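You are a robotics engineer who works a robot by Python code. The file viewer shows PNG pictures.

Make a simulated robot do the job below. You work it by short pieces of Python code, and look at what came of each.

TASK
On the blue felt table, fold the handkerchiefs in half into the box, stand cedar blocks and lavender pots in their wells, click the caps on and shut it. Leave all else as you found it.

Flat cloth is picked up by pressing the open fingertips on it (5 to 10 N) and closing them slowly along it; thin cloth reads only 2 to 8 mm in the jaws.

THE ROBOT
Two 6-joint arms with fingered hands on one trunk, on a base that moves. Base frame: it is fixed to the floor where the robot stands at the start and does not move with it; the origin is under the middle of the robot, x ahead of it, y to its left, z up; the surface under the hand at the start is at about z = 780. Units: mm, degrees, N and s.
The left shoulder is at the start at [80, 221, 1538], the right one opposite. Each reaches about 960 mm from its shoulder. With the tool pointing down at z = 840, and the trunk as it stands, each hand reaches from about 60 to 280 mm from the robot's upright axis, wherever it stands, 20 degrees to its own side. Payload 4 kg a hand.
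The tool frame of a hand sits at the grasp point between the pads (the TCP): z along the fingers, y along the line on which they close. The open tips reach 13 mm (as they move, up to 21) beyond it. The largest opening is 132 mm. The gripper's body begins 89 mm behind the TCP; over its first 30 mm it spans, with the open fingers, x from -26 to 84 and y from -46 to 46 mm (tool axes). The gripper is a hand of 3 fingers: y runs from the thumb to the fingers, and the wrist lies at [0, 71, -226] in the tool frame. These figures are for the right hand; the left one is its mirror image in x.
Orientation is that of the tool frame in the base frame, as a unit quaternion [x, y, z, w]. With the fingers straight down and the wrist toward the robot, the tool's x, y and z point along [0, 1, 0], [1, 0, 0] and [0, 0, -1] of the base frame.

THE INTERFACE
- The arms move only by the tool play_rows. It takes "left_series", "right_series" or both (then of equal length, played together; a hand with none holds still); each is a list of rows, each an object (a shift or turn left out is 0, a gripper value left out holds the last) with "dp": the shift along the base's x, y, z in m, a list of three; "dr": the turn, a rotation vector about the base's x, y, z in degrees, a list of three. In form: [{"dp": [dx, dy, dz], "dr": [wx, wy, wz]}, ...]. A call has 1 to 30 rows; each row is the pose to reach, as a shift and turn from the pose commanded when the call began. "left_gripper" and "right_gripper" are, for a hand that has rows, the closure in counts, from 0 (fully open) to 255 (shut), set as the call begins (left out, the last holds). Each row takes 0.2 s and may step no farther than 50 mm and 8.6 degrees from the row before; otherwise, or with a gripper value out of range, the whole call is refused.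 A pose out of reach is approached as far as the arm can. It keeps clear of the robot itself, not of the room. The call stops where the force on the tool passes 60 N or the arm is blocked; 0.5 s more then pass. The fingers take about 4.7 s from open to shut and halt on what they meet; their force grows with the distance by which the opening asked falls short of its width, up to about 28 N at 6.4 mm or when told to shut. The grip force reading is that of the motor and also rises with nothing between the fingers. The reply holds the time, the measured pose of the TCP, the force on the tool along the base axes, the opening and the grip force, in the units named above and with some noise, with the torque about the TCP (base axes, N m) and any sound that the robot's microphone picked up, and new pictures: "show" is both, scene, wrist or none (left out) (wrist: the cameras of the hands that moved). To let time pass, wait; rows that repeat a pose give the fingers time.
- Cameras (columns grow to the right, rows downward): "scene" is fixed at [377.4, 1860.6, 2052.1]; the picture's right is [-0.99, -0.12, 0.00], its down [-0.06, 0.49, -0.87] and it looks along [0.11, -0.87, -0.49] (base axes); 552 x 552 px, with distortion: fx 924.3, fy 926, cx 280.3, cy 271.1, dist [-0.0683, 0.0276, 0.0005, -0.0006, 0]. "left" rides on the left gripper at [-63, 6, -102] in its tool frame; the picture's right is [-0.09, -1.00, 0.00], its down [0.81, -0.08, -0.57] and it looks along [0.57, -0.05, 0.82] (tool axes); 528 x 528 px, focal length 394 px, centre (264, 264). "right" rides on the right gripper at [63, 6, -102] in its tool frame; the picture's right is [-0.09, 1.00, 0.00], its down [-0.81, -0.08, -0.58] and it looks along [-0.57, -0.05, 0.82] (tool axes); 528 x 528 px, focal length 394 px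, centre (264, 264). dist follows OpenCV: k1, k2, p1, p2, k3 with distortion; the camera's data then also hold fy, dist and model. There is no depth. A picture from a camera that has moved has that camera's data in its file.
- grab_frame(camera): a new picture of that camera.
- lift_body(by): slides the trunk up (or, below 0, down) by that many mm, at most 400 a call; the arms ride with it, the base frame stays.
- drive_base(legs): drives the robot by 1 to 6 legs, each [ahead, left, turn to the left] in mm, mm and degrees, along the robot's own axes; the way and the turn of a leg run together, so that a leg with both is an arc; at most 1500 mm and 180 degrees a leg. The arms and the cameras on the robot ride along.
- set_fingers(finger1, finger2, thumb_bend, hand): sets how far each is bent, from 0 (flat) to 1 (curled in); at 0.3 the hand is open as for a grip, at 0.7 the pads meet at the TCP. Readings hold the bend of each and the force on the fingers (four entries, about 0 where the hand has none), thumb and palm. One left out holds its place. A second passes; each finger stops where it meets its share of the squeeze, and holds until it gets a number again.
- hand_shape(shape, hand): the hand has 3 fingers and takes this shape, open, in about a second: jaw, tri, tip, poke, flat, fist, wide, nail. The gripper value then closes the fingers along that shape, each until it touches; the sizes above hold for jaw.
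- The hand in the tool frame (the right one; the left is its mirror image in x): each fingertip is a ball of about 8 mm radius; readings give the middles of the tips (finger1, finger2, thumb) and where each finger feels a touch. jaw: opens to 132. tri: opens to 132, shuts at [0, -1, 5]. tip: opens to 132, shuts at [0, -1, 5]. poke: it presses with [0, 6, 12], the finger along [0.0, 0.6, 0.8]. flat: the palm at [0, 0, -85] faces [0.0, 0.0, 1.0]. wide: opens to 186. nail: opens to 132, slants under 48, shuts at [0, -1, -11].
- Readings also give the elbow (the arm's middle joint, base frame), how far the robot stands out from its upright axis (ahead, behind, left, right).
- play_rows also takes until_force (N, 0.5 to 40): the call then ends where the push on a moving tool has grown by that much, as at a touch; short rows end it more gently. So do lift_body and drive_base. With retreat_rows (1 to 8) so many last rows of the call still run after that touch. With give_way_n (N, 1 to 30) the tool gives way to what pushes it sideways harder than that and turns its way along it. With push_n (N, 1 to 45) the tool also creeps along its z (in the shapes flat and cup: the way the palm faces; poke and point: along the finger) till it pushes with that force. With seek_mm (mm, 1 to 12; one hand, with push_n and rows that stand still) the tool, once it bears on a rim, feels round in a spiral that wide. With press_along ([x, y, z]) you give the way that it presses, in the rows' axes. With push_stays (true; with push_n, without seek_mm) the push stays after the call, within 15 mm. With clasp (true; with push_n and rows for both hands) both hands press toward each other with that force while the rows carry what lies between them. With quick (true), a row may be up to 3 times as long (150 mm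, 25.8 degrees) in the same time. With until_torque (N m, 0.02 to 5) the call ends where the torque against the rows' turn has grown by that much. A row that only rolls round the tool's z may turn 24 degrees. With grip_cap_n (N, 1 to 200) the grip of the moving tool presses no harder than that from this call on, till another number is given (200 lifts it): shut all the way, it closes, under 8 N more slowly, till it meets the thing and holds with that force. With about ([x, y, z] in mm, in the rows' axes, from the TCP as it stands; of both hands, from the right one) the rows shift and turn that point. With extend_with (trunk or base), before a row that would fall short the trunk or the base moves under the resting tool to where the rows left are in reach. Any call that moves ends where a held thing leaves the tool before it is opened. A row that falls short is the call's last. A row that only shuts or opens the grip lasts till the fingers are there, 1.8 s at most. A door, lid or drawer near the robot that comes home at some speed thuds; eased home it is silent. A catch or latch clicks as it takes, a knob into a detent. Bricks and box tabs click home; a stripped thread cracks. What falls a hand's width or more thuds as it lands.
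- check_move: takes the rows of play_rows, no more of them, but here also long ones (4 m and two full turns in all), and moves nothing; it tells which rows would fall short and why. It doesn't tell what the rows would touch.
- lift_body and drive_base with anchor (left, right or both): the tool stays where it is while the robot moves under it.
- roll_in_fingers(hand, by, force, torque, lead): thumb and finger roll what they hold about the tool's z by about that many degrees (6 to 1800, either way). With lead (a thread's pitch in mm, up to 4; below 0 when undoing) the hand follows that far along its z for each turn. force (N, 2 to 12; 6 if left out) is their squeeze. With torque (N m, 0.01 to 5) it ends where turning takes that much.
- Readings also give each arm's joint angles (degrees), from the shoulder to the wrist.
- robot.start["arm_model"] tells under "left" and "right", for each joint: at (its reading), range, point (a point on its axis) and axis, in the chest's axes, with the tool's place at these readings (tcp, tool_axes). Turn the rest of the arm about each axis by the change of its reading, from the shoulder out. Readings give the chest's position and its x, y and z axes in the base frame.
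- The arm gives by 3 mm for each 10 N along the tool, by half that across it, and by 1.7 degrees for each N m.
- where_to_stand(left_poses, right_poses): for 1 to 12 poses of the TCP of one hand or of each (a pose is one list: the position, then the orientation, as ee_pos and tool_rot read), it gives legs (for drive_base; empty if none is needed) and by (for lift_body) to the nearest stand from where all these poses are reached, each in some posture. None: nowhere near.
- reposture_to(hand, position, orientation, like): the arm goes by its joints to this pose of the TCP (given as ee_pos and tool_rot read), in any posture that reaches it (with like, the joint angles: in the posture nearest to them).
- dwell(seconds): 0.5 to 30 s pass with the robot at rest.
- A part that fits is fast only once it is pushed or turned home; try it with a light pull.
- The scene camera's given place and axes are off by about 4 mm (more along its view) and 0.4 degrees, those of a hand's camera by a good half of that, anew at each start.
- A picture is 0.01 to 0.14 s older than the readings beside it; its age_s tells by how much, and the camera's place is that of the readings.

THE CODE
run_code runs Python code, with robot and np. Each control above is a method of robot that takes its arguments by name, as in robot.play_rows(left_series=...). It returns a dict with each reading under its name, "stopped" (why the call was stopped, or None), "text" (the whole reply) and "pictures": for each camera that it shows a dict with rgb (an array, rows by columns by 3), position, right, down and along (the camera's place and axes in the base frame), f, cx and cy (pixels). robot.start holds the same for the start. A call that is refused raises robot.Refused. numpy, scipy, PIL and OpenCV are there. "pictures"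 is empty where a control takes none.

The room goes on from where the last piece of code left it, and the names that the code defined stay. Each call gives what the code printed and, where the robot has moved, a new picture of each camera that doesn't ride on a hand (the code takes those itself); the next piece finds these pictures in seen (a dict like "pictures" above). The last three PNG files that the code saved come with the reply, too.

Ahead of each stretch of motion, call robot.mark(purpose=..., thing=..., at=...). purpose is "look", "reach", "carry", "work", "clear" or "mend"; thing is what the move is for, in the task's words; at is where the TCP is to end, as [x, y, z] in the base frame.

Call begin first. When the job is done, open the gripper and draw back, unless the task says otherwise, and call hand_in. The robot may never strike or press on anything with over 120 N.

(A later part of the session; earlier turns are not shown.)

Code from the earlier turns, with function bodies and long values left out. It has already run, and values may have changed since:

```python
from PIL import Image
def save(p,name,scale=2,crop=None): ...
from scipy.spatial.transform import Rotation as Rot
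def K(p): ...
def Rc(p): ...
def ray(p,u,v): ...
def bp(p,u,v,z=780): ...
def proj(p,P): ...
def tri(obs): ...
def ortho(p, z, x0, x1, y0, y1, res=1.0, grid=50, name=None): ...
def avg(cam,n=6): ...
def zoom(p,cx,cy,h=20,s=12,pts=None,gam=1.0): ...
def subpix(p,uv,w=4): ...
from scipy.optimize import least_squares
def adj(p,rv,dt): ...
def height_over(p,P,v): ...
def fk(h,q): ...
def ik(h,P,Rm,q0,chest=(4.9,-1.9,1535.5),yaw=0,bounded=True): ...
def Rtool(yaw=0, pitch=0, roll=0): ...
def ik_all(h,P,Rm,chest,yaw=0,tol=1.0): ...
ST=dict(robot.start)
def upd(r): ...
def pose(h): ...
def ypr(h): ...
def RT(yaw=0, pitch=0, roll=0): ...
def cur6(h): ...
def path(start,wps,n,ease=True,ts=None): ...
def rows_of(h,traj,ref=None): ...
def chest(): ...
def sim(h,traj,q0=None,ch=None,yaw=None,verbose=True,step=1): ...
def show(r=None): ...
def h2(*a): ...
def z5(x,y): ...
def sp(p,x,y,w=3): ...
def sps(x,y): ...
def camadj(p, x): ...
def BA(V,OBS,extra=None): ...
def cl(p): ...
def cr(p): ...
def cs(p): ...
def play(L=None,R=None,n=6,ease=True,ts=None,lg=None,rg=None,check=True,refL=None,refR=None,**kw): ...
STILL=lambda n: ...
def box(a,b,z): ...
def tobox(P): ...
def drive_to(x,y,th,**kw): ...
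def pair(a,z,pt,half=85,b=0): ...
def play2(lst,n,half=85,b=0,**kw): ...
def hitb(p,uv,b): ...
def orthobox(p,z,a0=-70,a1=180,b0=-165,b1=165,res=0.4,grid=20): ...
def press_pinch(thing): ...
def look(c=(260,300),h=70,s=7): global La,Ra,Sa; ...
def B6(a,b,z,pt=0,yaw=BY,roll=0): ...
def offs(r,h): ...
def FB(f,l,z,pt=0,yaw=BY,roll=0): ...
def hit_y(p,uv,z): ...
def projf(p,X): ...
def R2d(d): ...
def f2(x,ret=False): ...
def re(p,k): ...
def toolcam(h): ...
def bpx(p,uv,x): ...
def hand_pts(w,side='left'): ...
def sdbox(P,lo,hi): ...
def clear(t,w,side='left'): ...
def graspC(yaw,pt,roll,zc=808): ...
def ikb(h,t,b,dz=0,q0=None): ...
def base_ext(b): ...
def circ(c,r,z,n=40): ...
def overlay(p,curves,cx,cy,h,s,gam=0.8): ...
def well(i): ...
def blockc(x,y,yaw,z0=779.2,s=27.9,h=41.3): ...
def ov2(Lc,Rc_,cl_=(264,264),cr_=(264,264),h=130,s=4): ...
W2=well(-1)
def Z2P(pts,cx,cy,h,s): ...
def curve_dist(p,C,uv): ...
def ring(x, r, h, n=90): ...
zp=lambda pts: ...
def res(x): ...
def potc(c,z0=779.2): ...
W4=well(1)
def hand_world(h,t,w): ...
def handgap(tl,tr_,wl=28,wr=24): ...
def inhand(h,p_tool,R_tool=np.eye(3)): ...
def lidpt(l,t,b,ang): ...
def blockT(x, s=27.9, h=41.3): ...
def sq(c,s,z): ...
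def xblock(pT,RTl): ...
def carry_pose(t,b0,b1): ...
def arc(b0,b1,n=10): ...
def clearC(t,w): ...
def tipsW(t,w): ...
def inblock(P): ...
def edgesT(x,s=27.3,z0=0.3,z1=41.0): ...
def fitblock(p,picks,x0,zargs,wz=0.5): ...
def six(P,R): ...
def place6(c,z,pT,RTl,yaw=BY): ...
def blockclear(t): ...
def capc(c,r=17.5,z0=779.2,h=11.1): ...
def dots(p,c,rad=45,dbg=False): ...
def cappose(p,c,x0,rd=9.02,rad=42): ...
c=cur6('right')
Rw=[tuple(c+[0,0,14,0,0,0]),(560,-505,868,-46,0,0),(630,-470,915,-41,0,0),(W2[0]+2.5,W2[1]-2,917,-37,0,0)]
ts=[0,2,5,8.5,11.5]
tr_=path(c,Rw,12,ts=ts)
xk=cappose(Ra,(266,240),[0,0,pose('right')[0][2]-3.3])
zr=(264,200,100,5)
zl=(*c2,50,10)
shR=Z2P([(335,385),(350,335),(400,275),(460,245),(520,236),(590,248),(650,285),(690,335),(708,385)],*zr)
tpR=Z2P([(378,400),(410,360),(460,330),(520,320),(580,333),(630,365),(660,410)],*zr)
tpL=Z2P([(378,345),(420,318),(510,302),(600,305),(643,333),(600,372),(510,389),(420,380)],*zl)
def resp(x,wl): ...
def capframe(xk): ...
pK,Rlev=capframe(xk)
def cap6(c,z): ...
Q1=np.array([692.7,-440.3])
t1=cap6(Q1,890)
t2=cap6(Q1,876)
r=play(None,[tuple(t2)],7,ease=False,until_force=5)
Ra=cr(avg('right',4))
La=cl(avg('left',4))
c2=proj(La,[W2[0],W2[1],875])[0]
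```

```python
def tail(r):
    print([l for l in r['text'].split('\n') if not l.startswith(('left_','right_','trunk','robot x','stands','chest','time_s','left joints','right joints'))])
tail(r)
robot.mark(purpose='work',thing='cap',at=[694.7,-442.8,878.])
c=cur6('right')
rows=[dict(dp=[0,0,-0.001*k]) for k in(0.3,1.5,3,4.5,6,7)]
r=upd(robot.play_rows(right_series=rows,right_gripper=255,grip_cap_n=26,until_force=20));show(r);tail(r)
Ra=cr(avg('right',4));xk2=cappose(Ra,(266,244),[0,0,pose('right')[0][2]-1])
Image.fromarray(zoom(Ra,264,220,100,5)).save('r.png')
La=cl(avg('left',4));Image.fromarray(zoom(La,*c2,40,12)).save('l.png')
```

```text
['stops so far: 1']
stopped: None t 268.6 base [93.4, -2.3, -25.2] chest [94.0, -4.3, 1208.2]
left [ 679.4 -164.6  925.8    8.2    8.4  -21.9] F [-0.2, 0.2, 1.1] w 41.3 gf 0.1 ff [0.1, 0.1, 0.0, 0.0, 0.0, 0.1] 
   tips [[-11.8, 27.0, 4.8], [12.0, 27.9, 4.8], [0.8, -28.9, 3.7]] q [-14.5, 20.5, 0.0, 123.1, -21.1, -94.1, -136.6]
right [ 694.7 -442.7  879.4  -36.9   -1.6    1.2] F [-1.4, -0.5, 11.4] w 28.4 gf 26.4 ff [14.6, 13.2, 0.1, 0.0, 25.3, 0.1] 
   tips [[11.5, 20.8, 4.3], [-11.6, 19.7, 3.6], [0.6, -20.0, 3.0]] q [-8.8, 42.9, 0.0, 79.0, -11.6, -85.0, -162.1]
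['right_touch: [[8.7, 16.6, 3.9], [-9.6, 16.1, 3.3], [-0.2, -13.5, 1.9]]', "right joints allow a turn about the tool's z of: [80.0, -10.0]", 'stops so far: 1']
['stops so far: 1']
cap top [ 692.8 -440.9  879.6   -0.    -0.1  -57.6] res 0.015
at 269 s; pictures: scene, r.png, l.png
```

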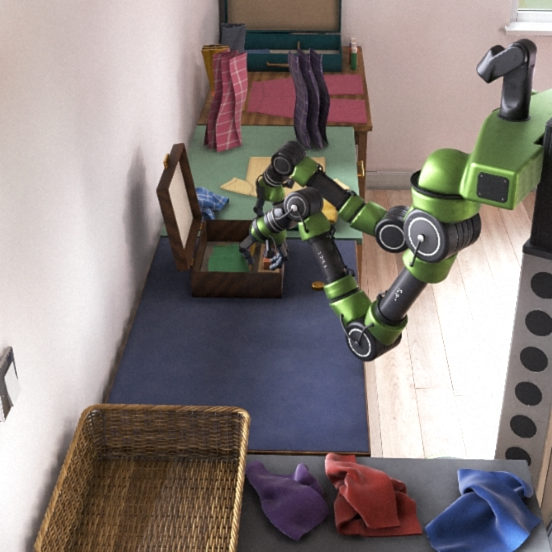

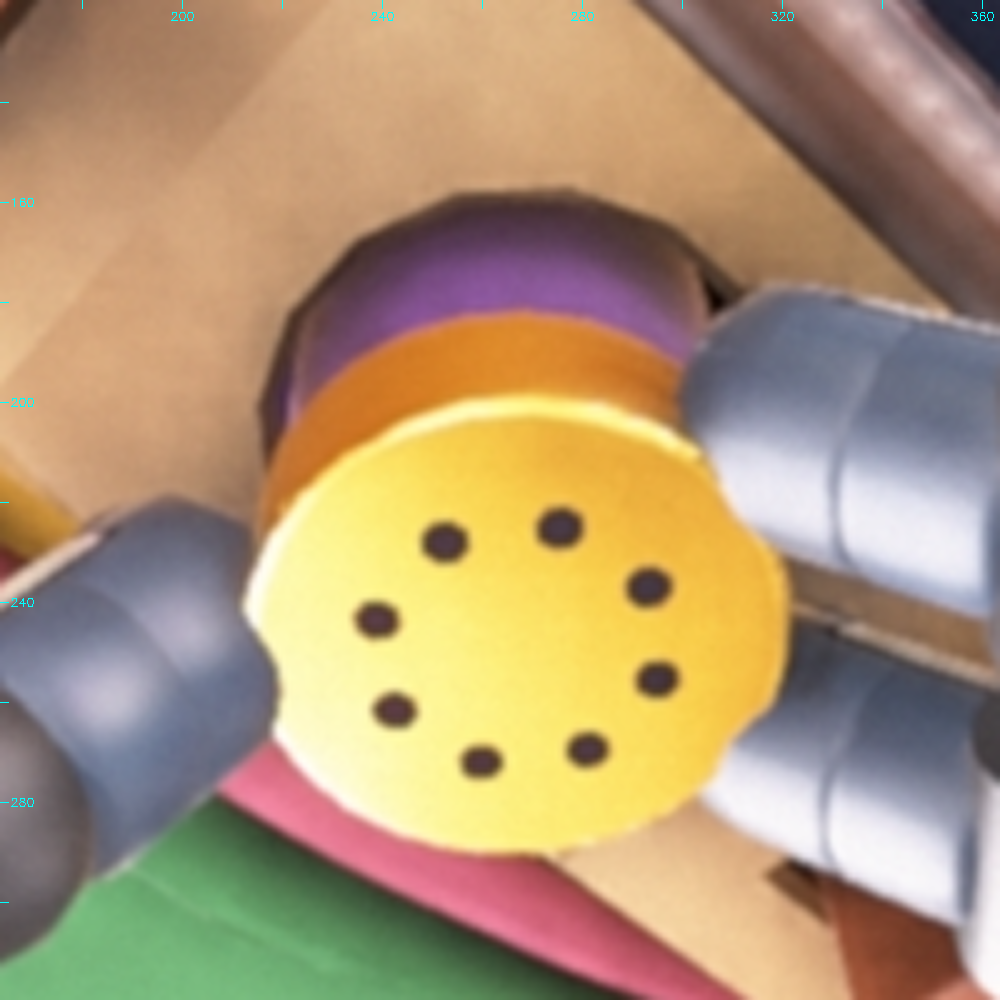

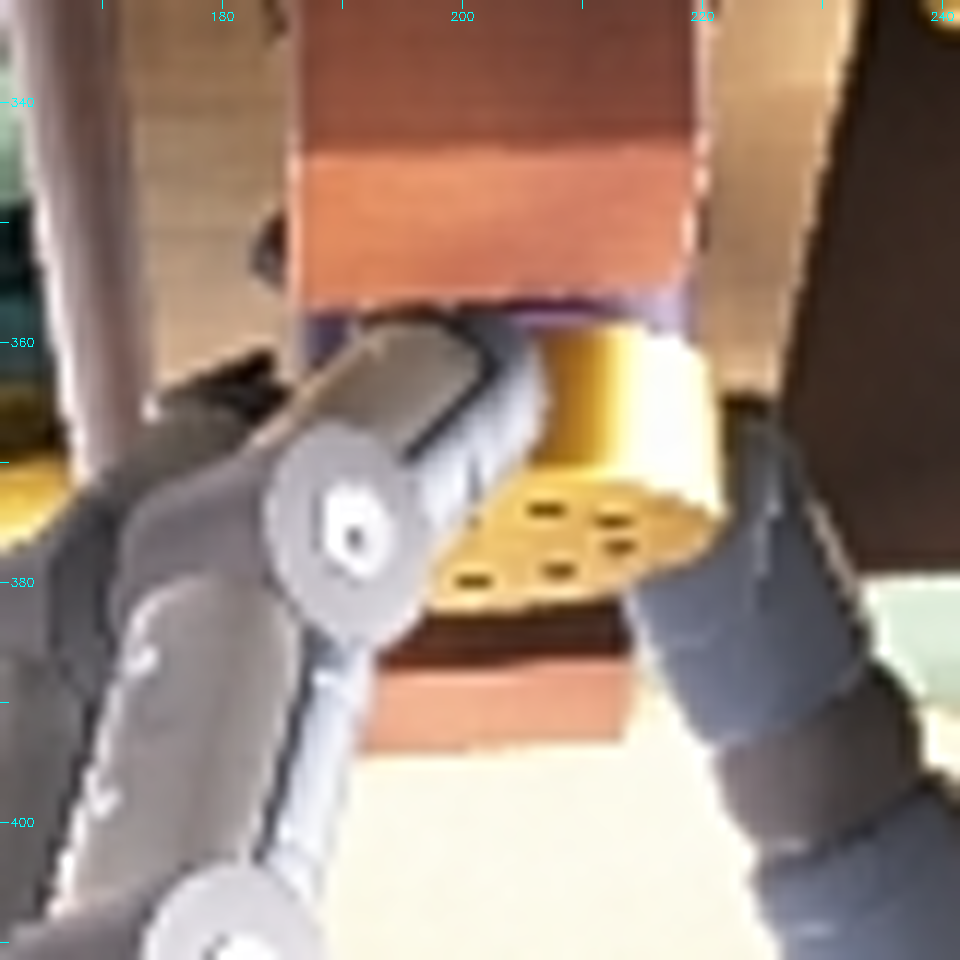

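```python
rows=[dict(dp=[0,0,-0.001*k]) for k in(2.5,5,7)]
r=upd(robot.play_rows(right_series=rows,until_force=18));show(r);tail(r)
Ra=cr(avg('right',4));xk2=cappose(Ra,(266,248),[0,0,pose('right')[0][2]+1])
Image.fromarray(zoom(Ra,264,220,100,5)).save('r.png')
La=cl(avg('left',4));Image.fromarray(zoom(La,*c2,40,12)).save('l.png')
```

```text
stopped: None t 269.6 base [93.4, -2.3, -25.2] chest [92.8, -3.7, 1208.2]
left [ 679.  -164.4  926.     8.2    8.4  -21.9] F [0.1, 0.0, 0.9] w 41.3 gf 0.0 ff [0.1, 0.1, 0.1, 0.0, 0.1, 0.0] 
   tips [[-11.8, 27.0, 4.8], [12.0, 27.9, 4.8], [0.8, -28.9, 3.7]] q [-14.4, 20.6, 0.0, 123.0, -21.0, -94.0, -136.6]
right [ 694.6 -442.9  876.7  -36.9   -1.4    1.2] F [-2.0, -1.5, 19.3] w 28.9 gf 25.3 ff [16.9, 15.3, 0.0, 0.0, 28.1, 0.0] 
   tips [[11.5, 20.8, 4.3], [-11.6, 19.7, 3.6], [0.0, -19.5, 1.2]] q [-8.7, 42.7, 0.0, 78.7, -11.6, -84.3, -162.0]
['right_touch: [[9.1, 16.0, 3.6], [-8.8, 16.2, 3.6], [-0.5, -14.2, 1.8]]', "right joints allow a turn about the tool's z of: [80.0, -10.0]", 'heard: snap', 'stops so far: 1']
['heard: snap', 'stops so far: 1']
cap top [ 692.4 -441.2  878.8   -0.2   -0.1  -57.1] res 0.026
at 270 s; pictures: scene, r.png, l.png
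```

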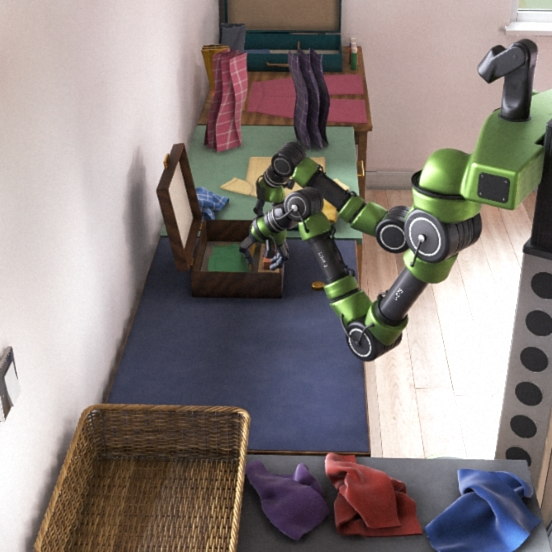

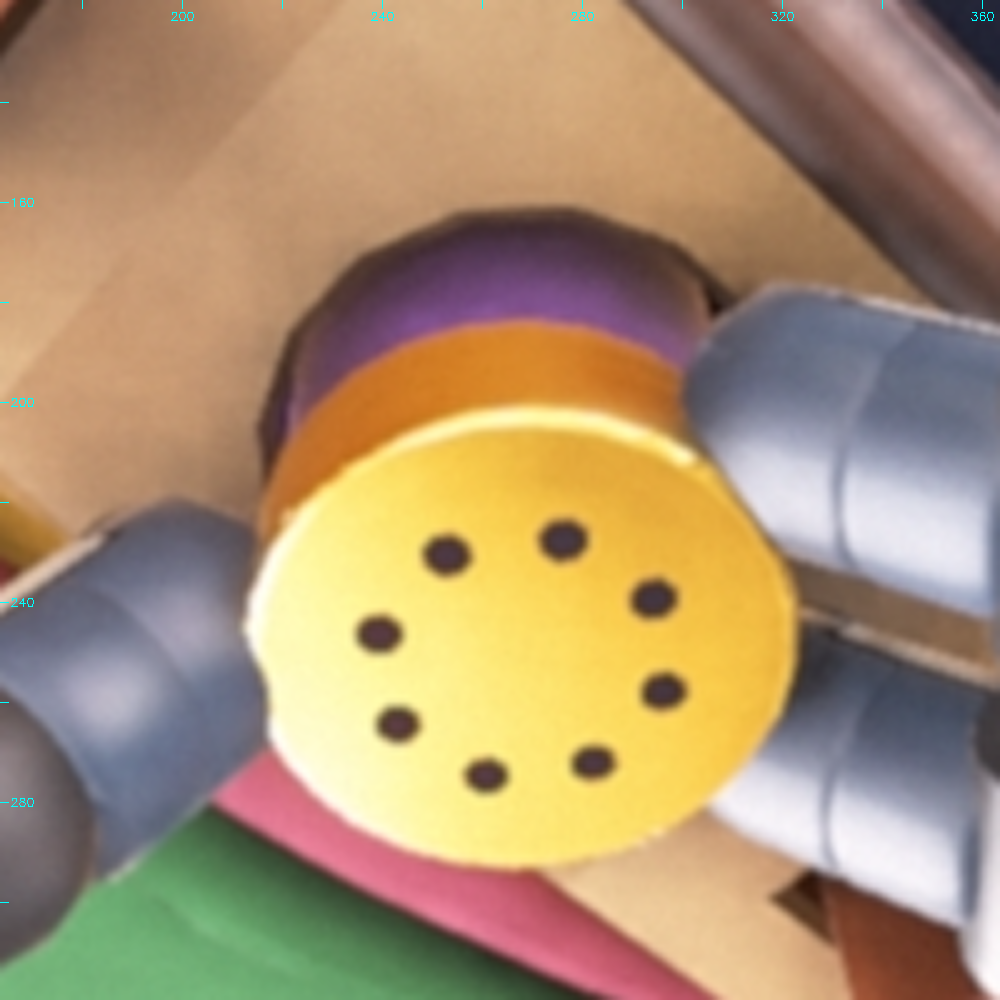

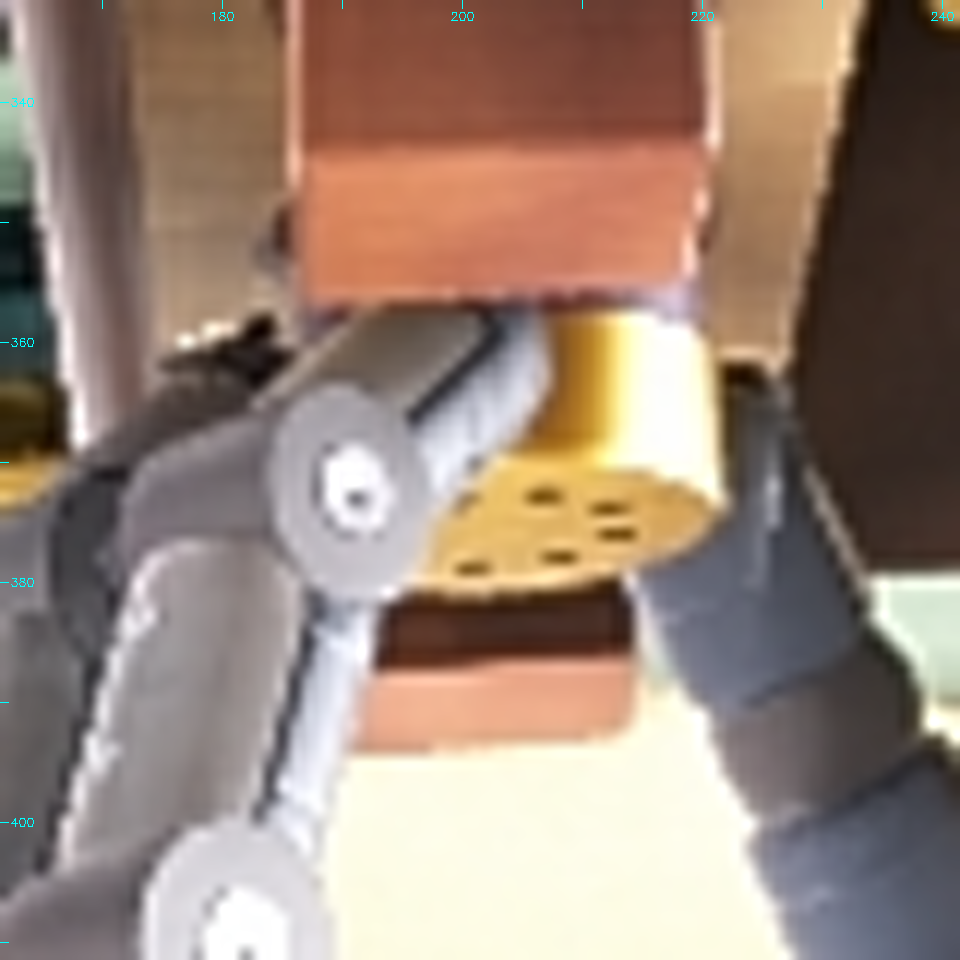

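```python
robot.mark(purpose='work',thing='cap',at=[694.7,-442.8,884.])
rows=[dict(dp=[0,0,0.001*k]) for k in(5,10,13.5)]
r=upd(robot.play_rows(right_series=rows,grip_cap_n=14));show(r);tail(r)
Ra=cr(avg('right',4));xk2=cappose(Ra,(266,248),[0,0,pose('right')[0][2]+1])
Image.fromarray(zoom(Ra,264,220,100,5)).save('r.png')
La=cl(avg('left',4));Image.fromarray(zoom(La,*c2,40,12)).save('l.png')
```

```text
stopped: None t 270.9 base [93.5, -2.2, -25.2] chest [95.6, -5.1, 1208.0]
left [ 680.1 -164.9  925.7    8.2    8.4  -21.9] F [0.0, 0.1, 1.1] w 41.3 gf 0.0 ff [0.1, 0.0, 0.0, 0.0, 0.1, 0.1] 
   tips [[-11.8, 27.0, 4.8], [12.0, 27.9, 4.8], [0.8, -28.9, 3.7]] q [-14.5, 20.6, 0.0, 123.3, -21.1, -94.2, -136.7]
right [ 695.  -442.8  879.1  -36.8   -1.7    1.1] F [0.4, 0.4, -0.6] w 27.8 gf 14.3 ff [8.1, 7.3, 0.0, 0.0, 12.7, 0.0] 
   tips [[12.0, 22.0, 4.9], [-12.7, 21.2, 5.2], [-0.3, -20.0, 2.8]] q [-8.8, 43.0, 0.0, 79.1, -11.6, -85.3, -162.2]
['right_touch: [[8.8, 17.6, 5.1], [-8.4, 17.0, 4.2], [0.3, -13.5, 2.2]]', "right joints allow a turn about the tool's z of: [80.0, -10.0]", 'stops so far: 1']
['stops so far: 1']
cap top [ 692.2 -440.5  879.5   -0.    -0.4  -56.8] res 0.023
at 271 s; pictures: scene, r.png, l.png
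```

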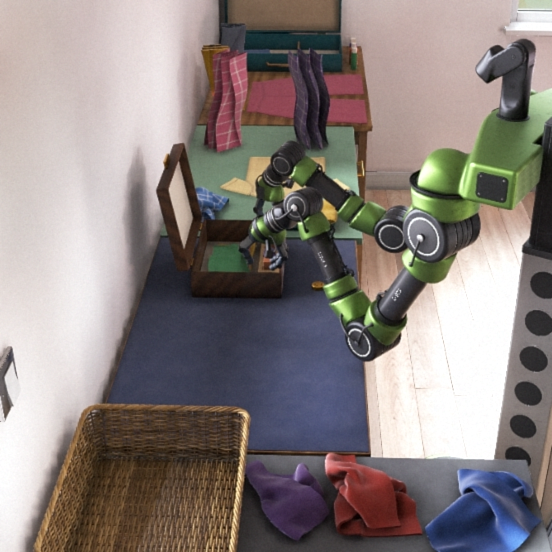

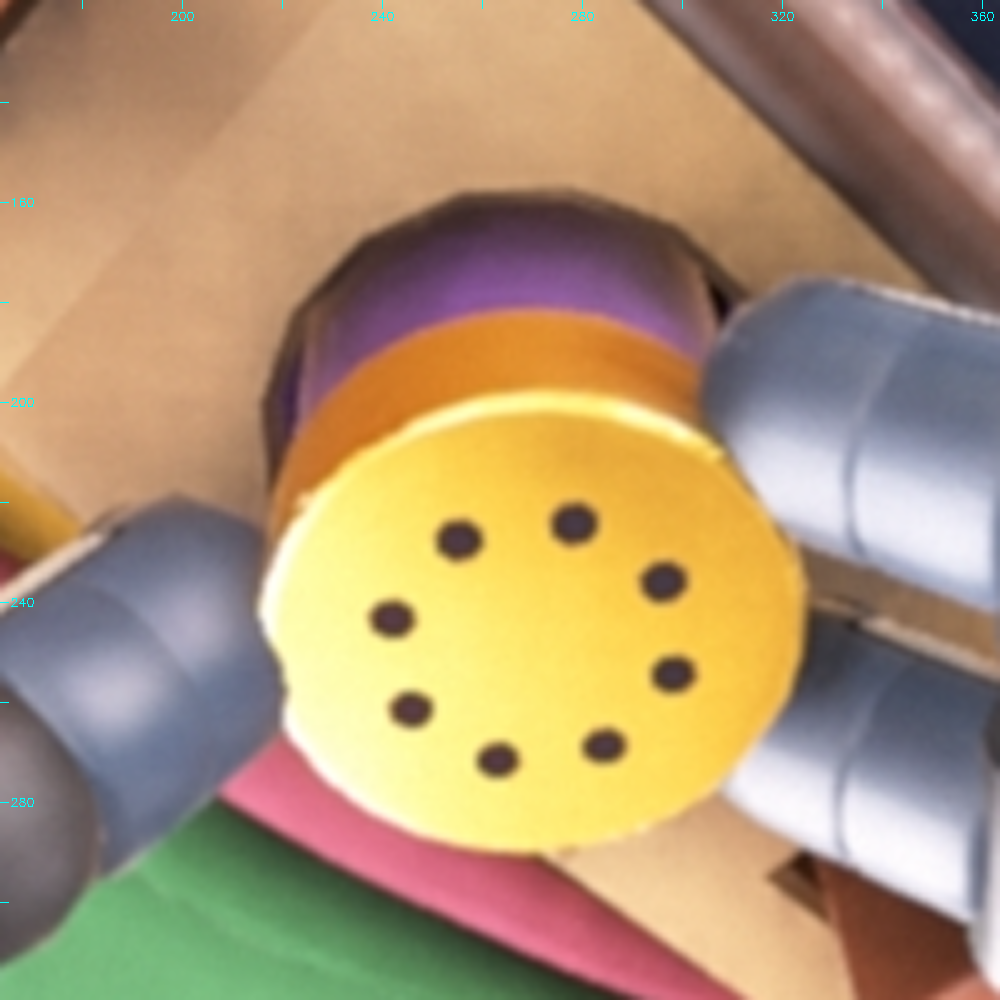

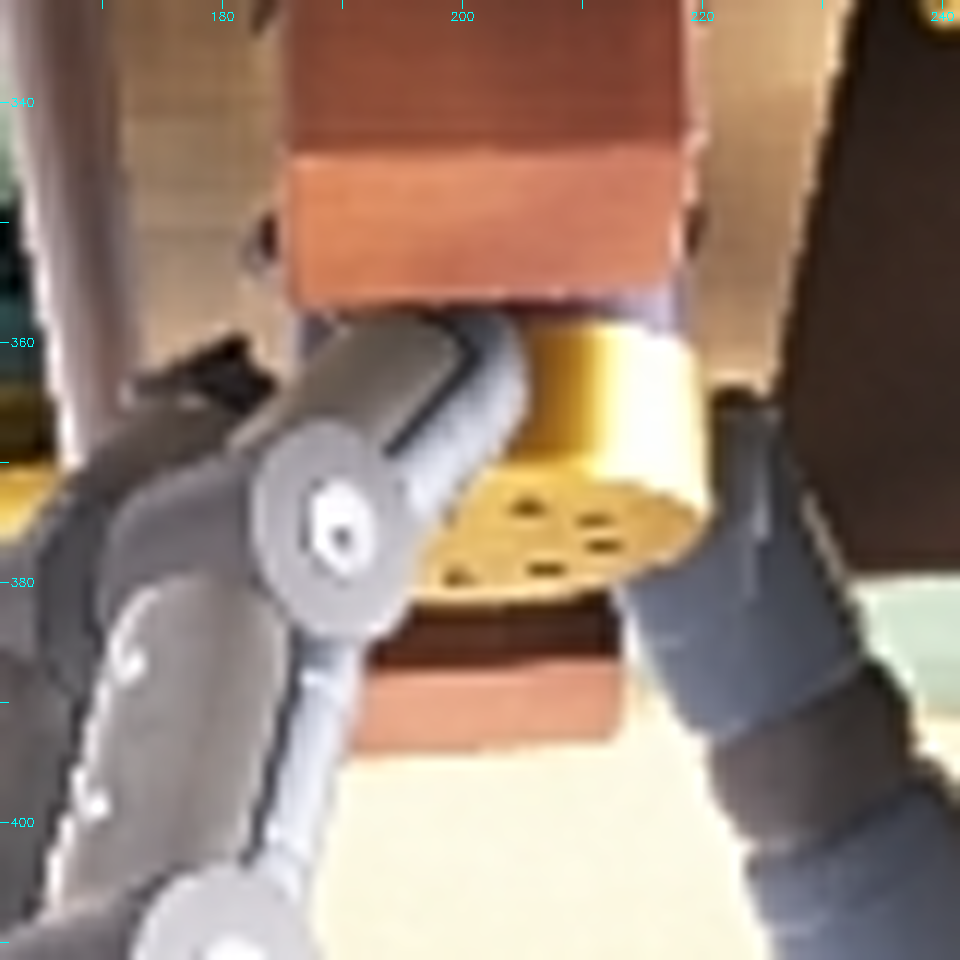

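```python
r=upd(robot.play_rows(right_series=[dict(dp=[0,0,0.0025]),dict(dp=[0,0,0.005])]));show(r);tail(r)
Ra=cr(avg('right',4));xk2=cappose(Ra,(268,246),[0,0,pose('right')[0][2]+1])
Image.fromarray(zoom(Ra,264,220,100,5)).save('r.png')
La=cl(avg('left',4));Image.fromarray(zoom(La,*c2,40,12)).save('l.png')
```

```text
stopped: None t 271.7 base [93.4, -2.2, -25.2] chest [95.6, -5.1, 1208.1]
left [ 680.1 -164.9  925.5    8.2    8.4  -21.9] F [0.2, -0.1, 1.2] w 41.3 gf 0.1 ff [0.0, 0.0, 0.1, 0.0, 0.0, 0.0] 
   tips [[-11.8, 27.0, 4.8], [12.0, 27.9, 4.8], [0.8, -28.9, 3.7]] q [-14.5, 20.6, 0.0, 123.3, -21.1, -94.2, -136.7]
right [ 694.7 -442.9  883.8  -36.8   -1.7    1.1] F [0.5, 0.5, -0.9] w 27.8 gf 14.5 ff [7.9, 7.2, 0.0, 0.0, 12.6, 0.0] 
   tips [[12.0, 22.0, 4.9], [-12.7, 21.2, 5.2], [-0.3, -20.0, 2.8]] q [-8.8, 43.2, 0.0, 79.4, -11.6, -85.9, -162.4]
['right_touch: [[9.1, 17.1, 5.8], [-7.7, 17.4, 3.5], [-0.1, -13.1, 1.6]]', "right joints allow a turn about the tool's z of: [80.0, -10.0]", 'stops so far: 1']
['stops so far: 1']
cap top [ 691.7 -440.7  884.2    0.3   -0.7  -56.8] res 0.025
at 272 s; pictures: scene, r.png, l.png
```

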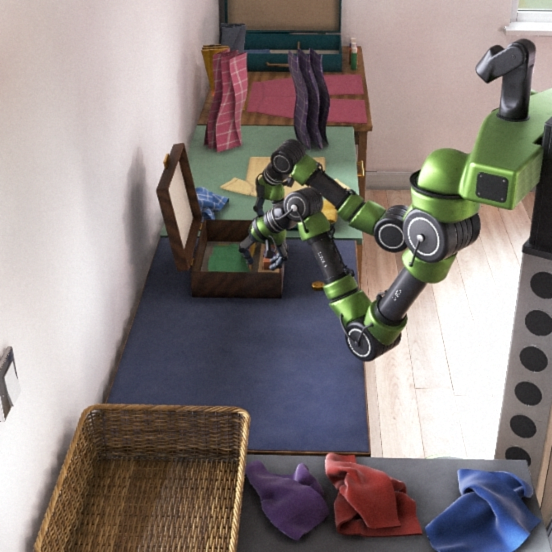

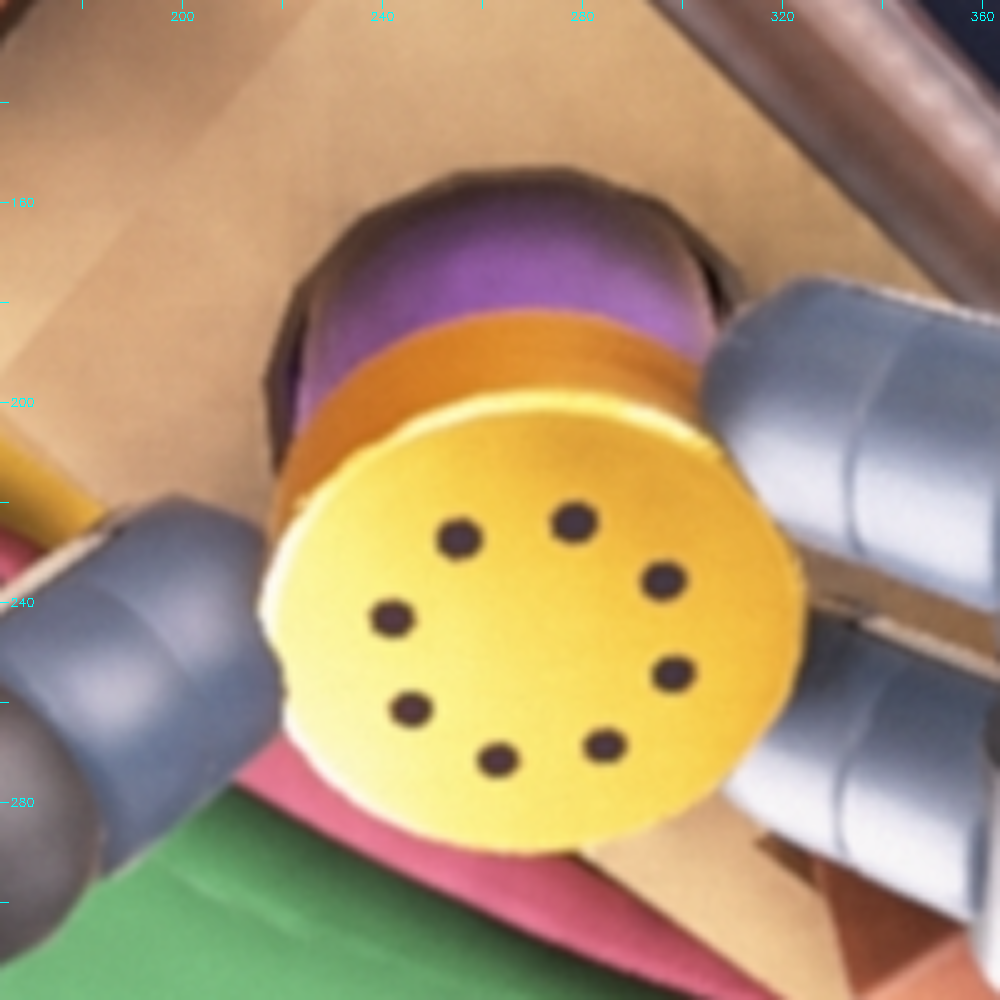

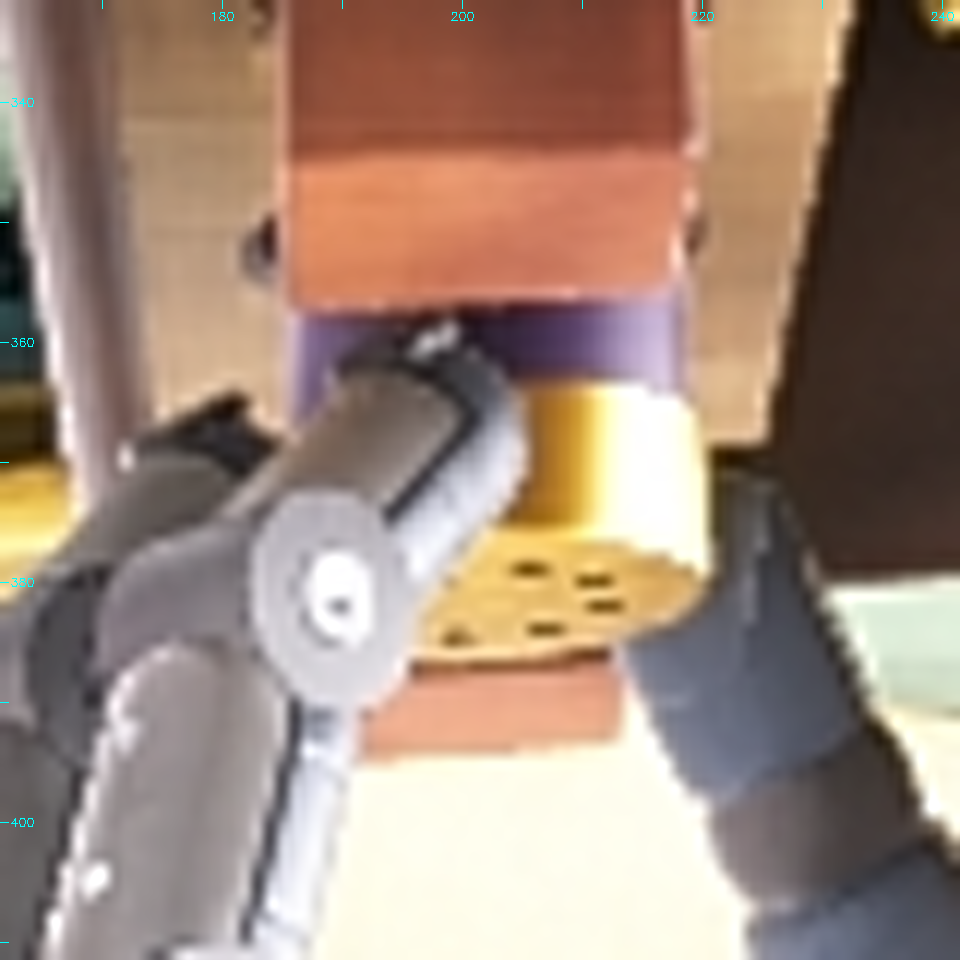

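```python
r=upd(robot.play_rows(right_series=[dict(dp=[0,0,-0.003]),dict(dp=[0,0,-0.0055])]))
robot.mark(purpose='clear',thing='cap',at=[694.7,-442.8,880.])
r=upd(robot.play_rows(right_series=[dict(dp=[0,0,0.0005]),dict(dp=[0,0,0.002])],right_gripper=162));show(r)
K2=np.array([547.4,-294.8]);u=R2d(-27)@[1,0];g=K2+2*u
Rw=[(692,-441,903,-36,-1.3,1),(620,-370,905,-31,0,0),(565,-312,870,-28,0,0),(g[0],g[1],822,-27,0,0)]
ts=[0,2,5.5,8.5,11]
tr_=path(cur6('right'),Rw,11,ts=ts);sim('right',tr_,step=2);print([float(min(clear(t,48,'right').values())) for t in tr_],[round(handgap(cur6('left'),t,41,48)) for t in tr_])
robot.mark(purpose='reach',thing='cap',at=[float(g[0]),float(g[1]),822.])
r=play(None,Rw,11,ts=ts);show(r)
look()
Ra=cr(avg('right',4));cP=proj(Ra,[K2[0],K2[1],790.3])[0];xk=cappose(Ra,cP,[0,0,790.3],rad=35)
Image.fromarray(zoom(La,*c2,40,12)).save('l.png')
```

```text
stopped: None t 274.4 base [93.4, -2.2, -25.2] chest [95.5, -5.1, 1208.1]
left [ 680.1 -165.   925.4    8.2    8.4  -21.9] F [-0.3, 0.3, 1.0] w 41.3 gf 0.0 ff [0.0, 0.0, 0.0, 0.0, 0.0, 0.0] 
   tips [[-11.8, 27.0, 4.8], [12.0, 27.9, 4.8], [0.8, -28.9, 3.7]] q [-14.5, 20.5, 0.0, 123.3, -21.1, -94.2, -136.7]
right [ 695.1 -442.4  880.9  -36.7   -1.8    1.2] F [0.5, 0.5, 0.1] w 47.5 gf 0.1 ff [0.1, 0.0, 0.0, 0.1, 0.0, 0.0] 
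   tips [[11.3, 31.8, 5.3], [-11.4, 32.3, 5.2], [-0.9, -32.7, 3.5]] q [-8.8, 43.1, 0.0, 79.2, -11.6, -85.5, -162.2]
["right joints allow a turn about the tool's z of: [80.0, -10.0]", 'stops so far: 1']
right
[[ 695 -442  891  -37   -2    1   -8   44   79  -11  -86 -163    0]
 [ 687 -437  904  -36   -1    1   -9   43   82  -11  -88 -164    0]
 [ 634 -384  905  -32    0    0  -13   34  100  -12  -96 -166    0]
 [ 583 -331  888  -29    0    0  -17   26  112  -14 -100 -166    0]
 [ 557 -303  854  -27    0    0  -20   19  116  -14  -97 -164    0]
 [ 549 -296  822  -27    0    0  -21   15  116  -15  -93 -163    0]]
[18.7, 28.7, 31.5, 32.7, 33.4, 33.6, 35.5, 41.5, 42.5, 40.2, 28.7] [186, 184, 176, 148, 111, 85, 65, 57, 58, 63, 69]
stopped: None t 277.3 base [93.4, -2.3, -25.2] chest [94.9, -4.6, 1208.1]
left [ 680.2 -164.9  925.3    8.2    8.4  -21.9] F [0.0, 0.1, 0.9] w 41.3 gf 0.1 ff [0.0, 0.1, 0.0, 0.1, 0.1, 0.0] 
   tips [[-11.8, 27.0, 4.8], [12.0, 27.9, 4.8], [0.8, -28.9, 3.7]] q [-14.5, 20.6, 0.0, 123.1, -21.1, -94.1, -136.6]
right [ 549.1 -295.6  822.   -27.3    0.3   -0. ] F [0.0, 0.7, 0.2] w 47.5 gf 0.0 ff [0.0, 0.1, 0.0, 0.0, 0.0, 0.0] 
   tips [[11.3, 31.8, 5.3], [-11.4, 32.3, 5.2], [-0.9, -32.7, 3.5]] q [-22.0, 14.4, 0.0, 116.3, -15.3, -92.8, -162.0]
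["right joints allow a turn about the tool's z of: [50.0, -10.0]", 'stops so far: 1']
cap top [ 547.  -294.9  790.5    0.1    0.   -66.8] res 0.023
at 277 s; pictures: scene, r.png, s.png, l.png
```

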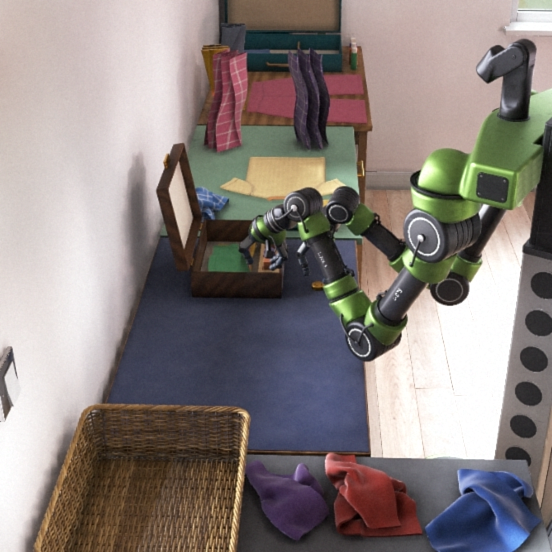

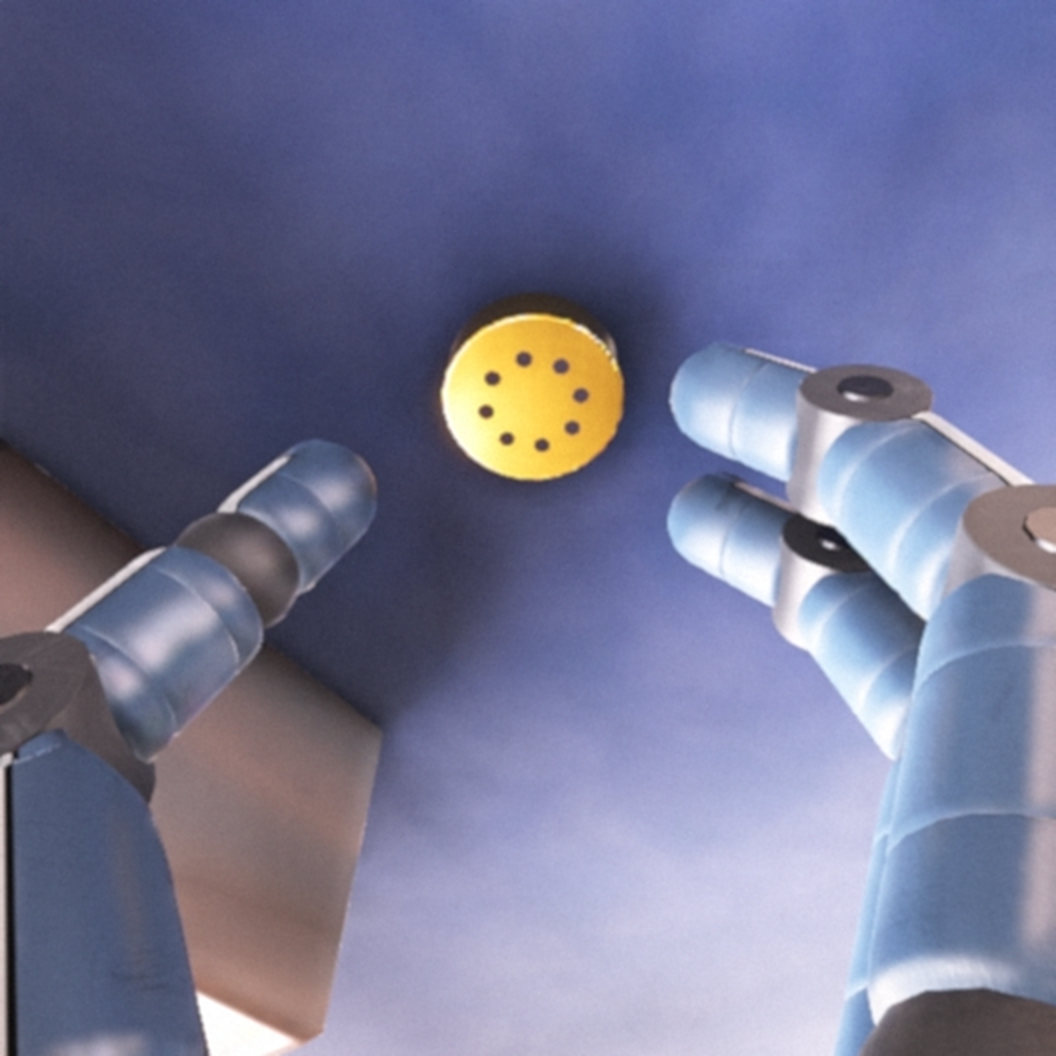

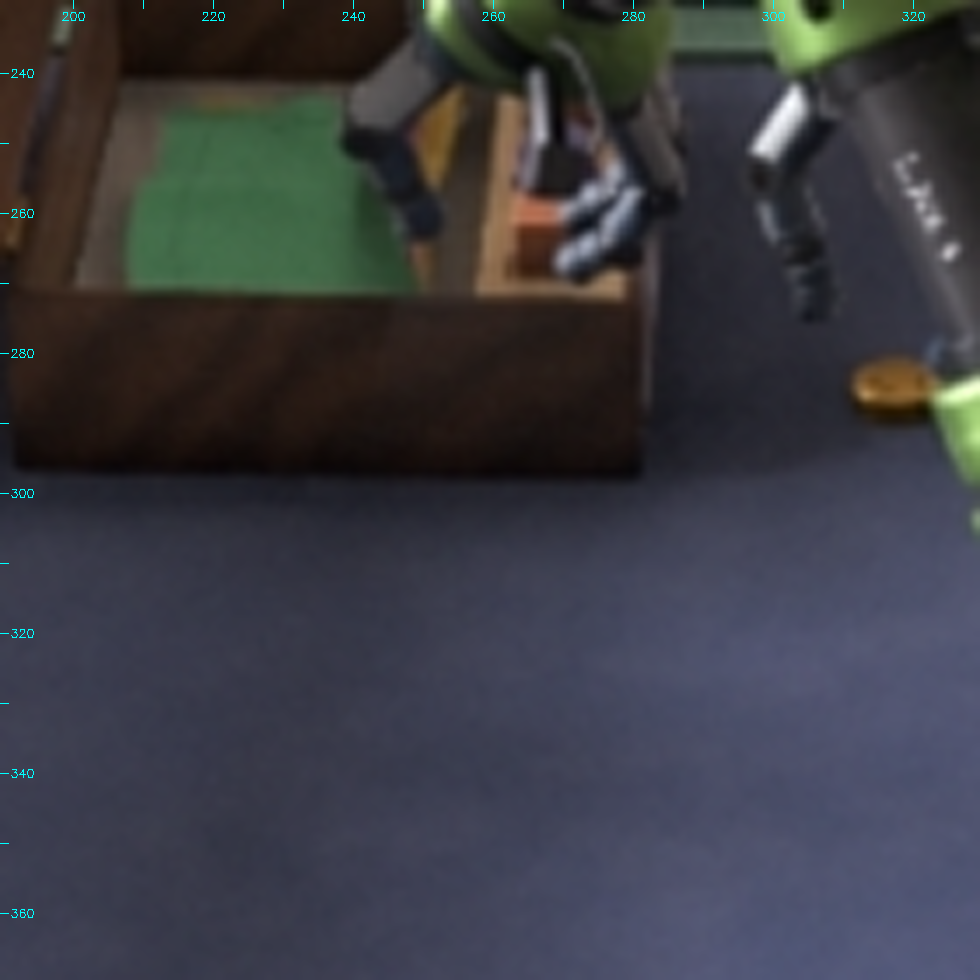

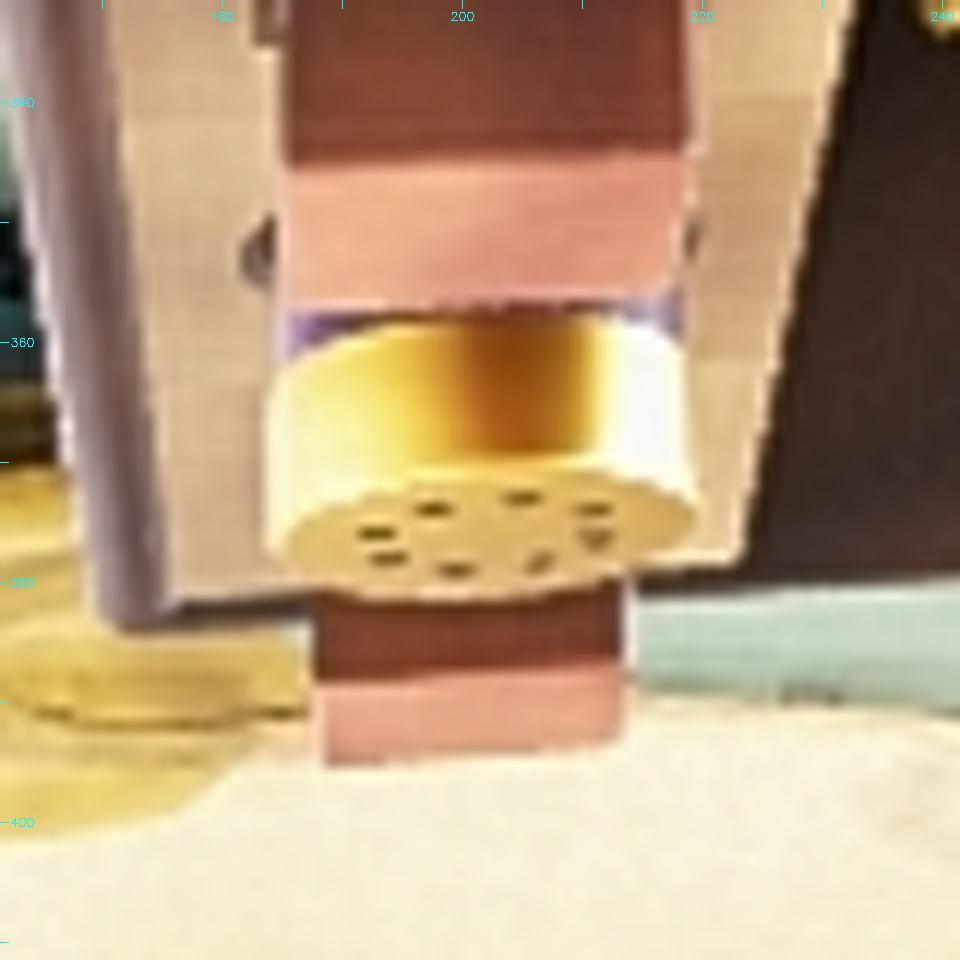

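```python
K2=xk[:2].copy();g=K2+2.5*u
robot.mark(purpose='reach',thing='cap',at=[float(g[0]),float(g[1]),794.5])
r=play(None,[(g[0],g[1],801,-27,0,0)],2)
r=play(None,[(g[0],g[1],794,-27,0,0)],2,ease=False,until_force=3);show(r)
r=upd(robot.play_rows(right_series=STILL(1),right_gripper=255,grip_cap_n=10));show(r)
Ra=cr(avg('right',3));xk=cappose(Ra,(266,240),[0,0,790.8])
assert 25<ST['right_gripper_width']<32 and np.hypot(*xk[3:5])<5
c=cur6('right')
Rw=[tuple(c+[0,0,14,0,0,0]),(570,-299,870,-27,0,0),(625,-311,915,-27,0,0),(W4[0]+2.8,W4[1]-1,917,-27,-1.5,0.8)]
ts=[0,2,5,8,10.5]
tr_=path(c,Rw,11,ts=ts);print([float(min(clear(t,28,'right').values())) for t in tr_],[round(handgap(cur6('left'),t,41,28)) for t in tr_])
robot.mark(purpose='carry',thing='cap',at=[float(x) for x in Rw[-1][:3]])
r=play(None,Rw,11,ts=ts);show(r)
look()
Ra=cr(avg('right',4));xk=cappose(Ra,(266,240),[0,0,pose('right')[0][2]-3.3])
Image.fromarray(overlay(Ra,potc(W4,835)[1:],264,200,100,5,gam=1.0)).save('r.png')
c2=proj(La,[W4[0],W4[1],890])[0]
Image.fromarray(overlay(La,[ring(xk,17.15,-0.8),ring(xk,17.15,-11.9)]+potc(W4,835)[1:],*c2,50,10)).save('l.png')
```

```text
stopped: None t 279.2 base [93.4, -2.3, -25.2] chest [94.5, -4.6, 1208.1]
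left [ 680.  -164.9  925.5    8.2    8.4  -21.9] F [0.2, 0.1, 0.8] w 41.3 gf 0.1 ff [0.1, 0.0, 0.0, 0.1, 0.1, 0.1] 
   tips [[-11.8, 27.0, 4.8], [12.0, 27.9, 4.8], [0.8, -28.9, 3.7]] q [-14.5, 20.6, 0.0, 123.1, -21.1, -94.1, -136.6]
right [ 549.7 -295.3  794.7  -26.8   -0.2    0.4] F [0.0, -0.1, 1.5] w 47.5 gf 0.0 ff [1.3, 0.0, 0.1, 0.1, 0.5, 0.0] 
   tips [[11.3, 31.8, 5.3], [-11.4, 32.3, 5.2], [-0.9, -32.7, 3.5]] q [-21.7, 12.4, 0.0, 113.9, -14.4, -88.6, -161.3]
['right_touch: [[14.6, 32.4, 15.0], -, [5.2, -36.0, 14.2]]', "right joints allow a turn about the tool's z of: [60.0, -10.0]", 'stops so far: 1']
stopped: None t 280.8 base [93.4, -2.3, -25.2] chest [94.7, -4.6, 1208.0]
left [ 680.1 -164.8  925.3    8.2    8.4  -21.9] F [0.2, -0.1, 1.1] w 41.3 gf 0.1 ff [0.0, 0.1, 0.1, 0.0, 0.0, 0.0] 
   tips [[-11.8, 27.0, 4.8], [12.0, 27.9, 4.8], [0.8, -28.9, 3.7]] q [-14.5, 20.6, 0.0, 123.1, -21.1, -94.1, -136.7]
right [ 549.3 -295.8  794.2  -26.9   -0.1    0.5] F [0.3, 0.1, 0.9] w 28.4 gf 9.7 ff [6.0, 4.0, 0.0, 0.1, 9.0, 0.1] 
   tips [[11.7, 21.7, 5.7], [-12.3, 19.8, 5.1], [-0.3, -22.1, 2.4]] q [-21.6, 12.2, 0.0, 114.0, -14.3, -88.5, -161.3]
['left_mean force: [0.13, 0.11, 0.94]', 'right_mean force: [0.53, 0.41, 1.87]', 'right_touch: [[10.1, 16.9, 5.9], [-8.3, 15.1, 5.1], [1.0, -15.3, 3.4]]', "right joints allow a turn about the tool's z of: [60.0, -10.0]", 'stops so far: 1']
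cap top [ 547.3 -295.6  790.9   -1.2   -0.1  -67.7] res 0.019
[3.4, 9.8, 20.8, 39.8, 42.6, 39.9, 39.8, 43.6, 44.6, 45.0, 44.9] [85, 81, 75, 61, 47, 40, 38, 42, 50, 62, 73]
stopped: None t 283.6 base [93.4, -2.3, -25.2] chest [95.5, -4.7, 1208.1]
left [ 680.2 -164.6  925.4    8.2    8.4  -21.9] F [0.0, 0.1, 1.0] w 41.3 gf 0.1 ff [0.0, 0.1, 0.0, 0.0, 0.0, 0.0] 
   tips [[-11.8, 27.0, 4.8], [12.0, 27.9, 4.8], [0.8, -28.9, 3.7]] q [-14.5, 20.5, 0.0, 123.3, -21.1, -94.2, -136.7]
right [ 685.  -322.5  917.   -27.3   -1.4    0.4] F [0.1, 0.7, -0.4] w 27.8 gf 10.0 ff [5.0, 4.3, 0.1, 0.0, 8.8, 0.0] 
   tips [[11.7, 21.7, 5.7], [-12.3, 19.8, 5.1], [-0.4, -21.1, 3.3]] q [-19.6, 40.8, 0.0, 90.4, -13.0, -94.3, -163.6]
['right_touch: [[8.4, 16.7, 4.8], [-7.6, 15.3, 5.1], [-0.5, -14.8, 3.8]]', "right joints allow a turn about the tool's z of: [60.0, -10.0]", 'stops so far: 1']
cap top [ 682.8 -322.2  913.4   -0.3   -0.   -68.1] res 0.014
at 284 s; pictures: scene, s.png, r.png, l.png
```

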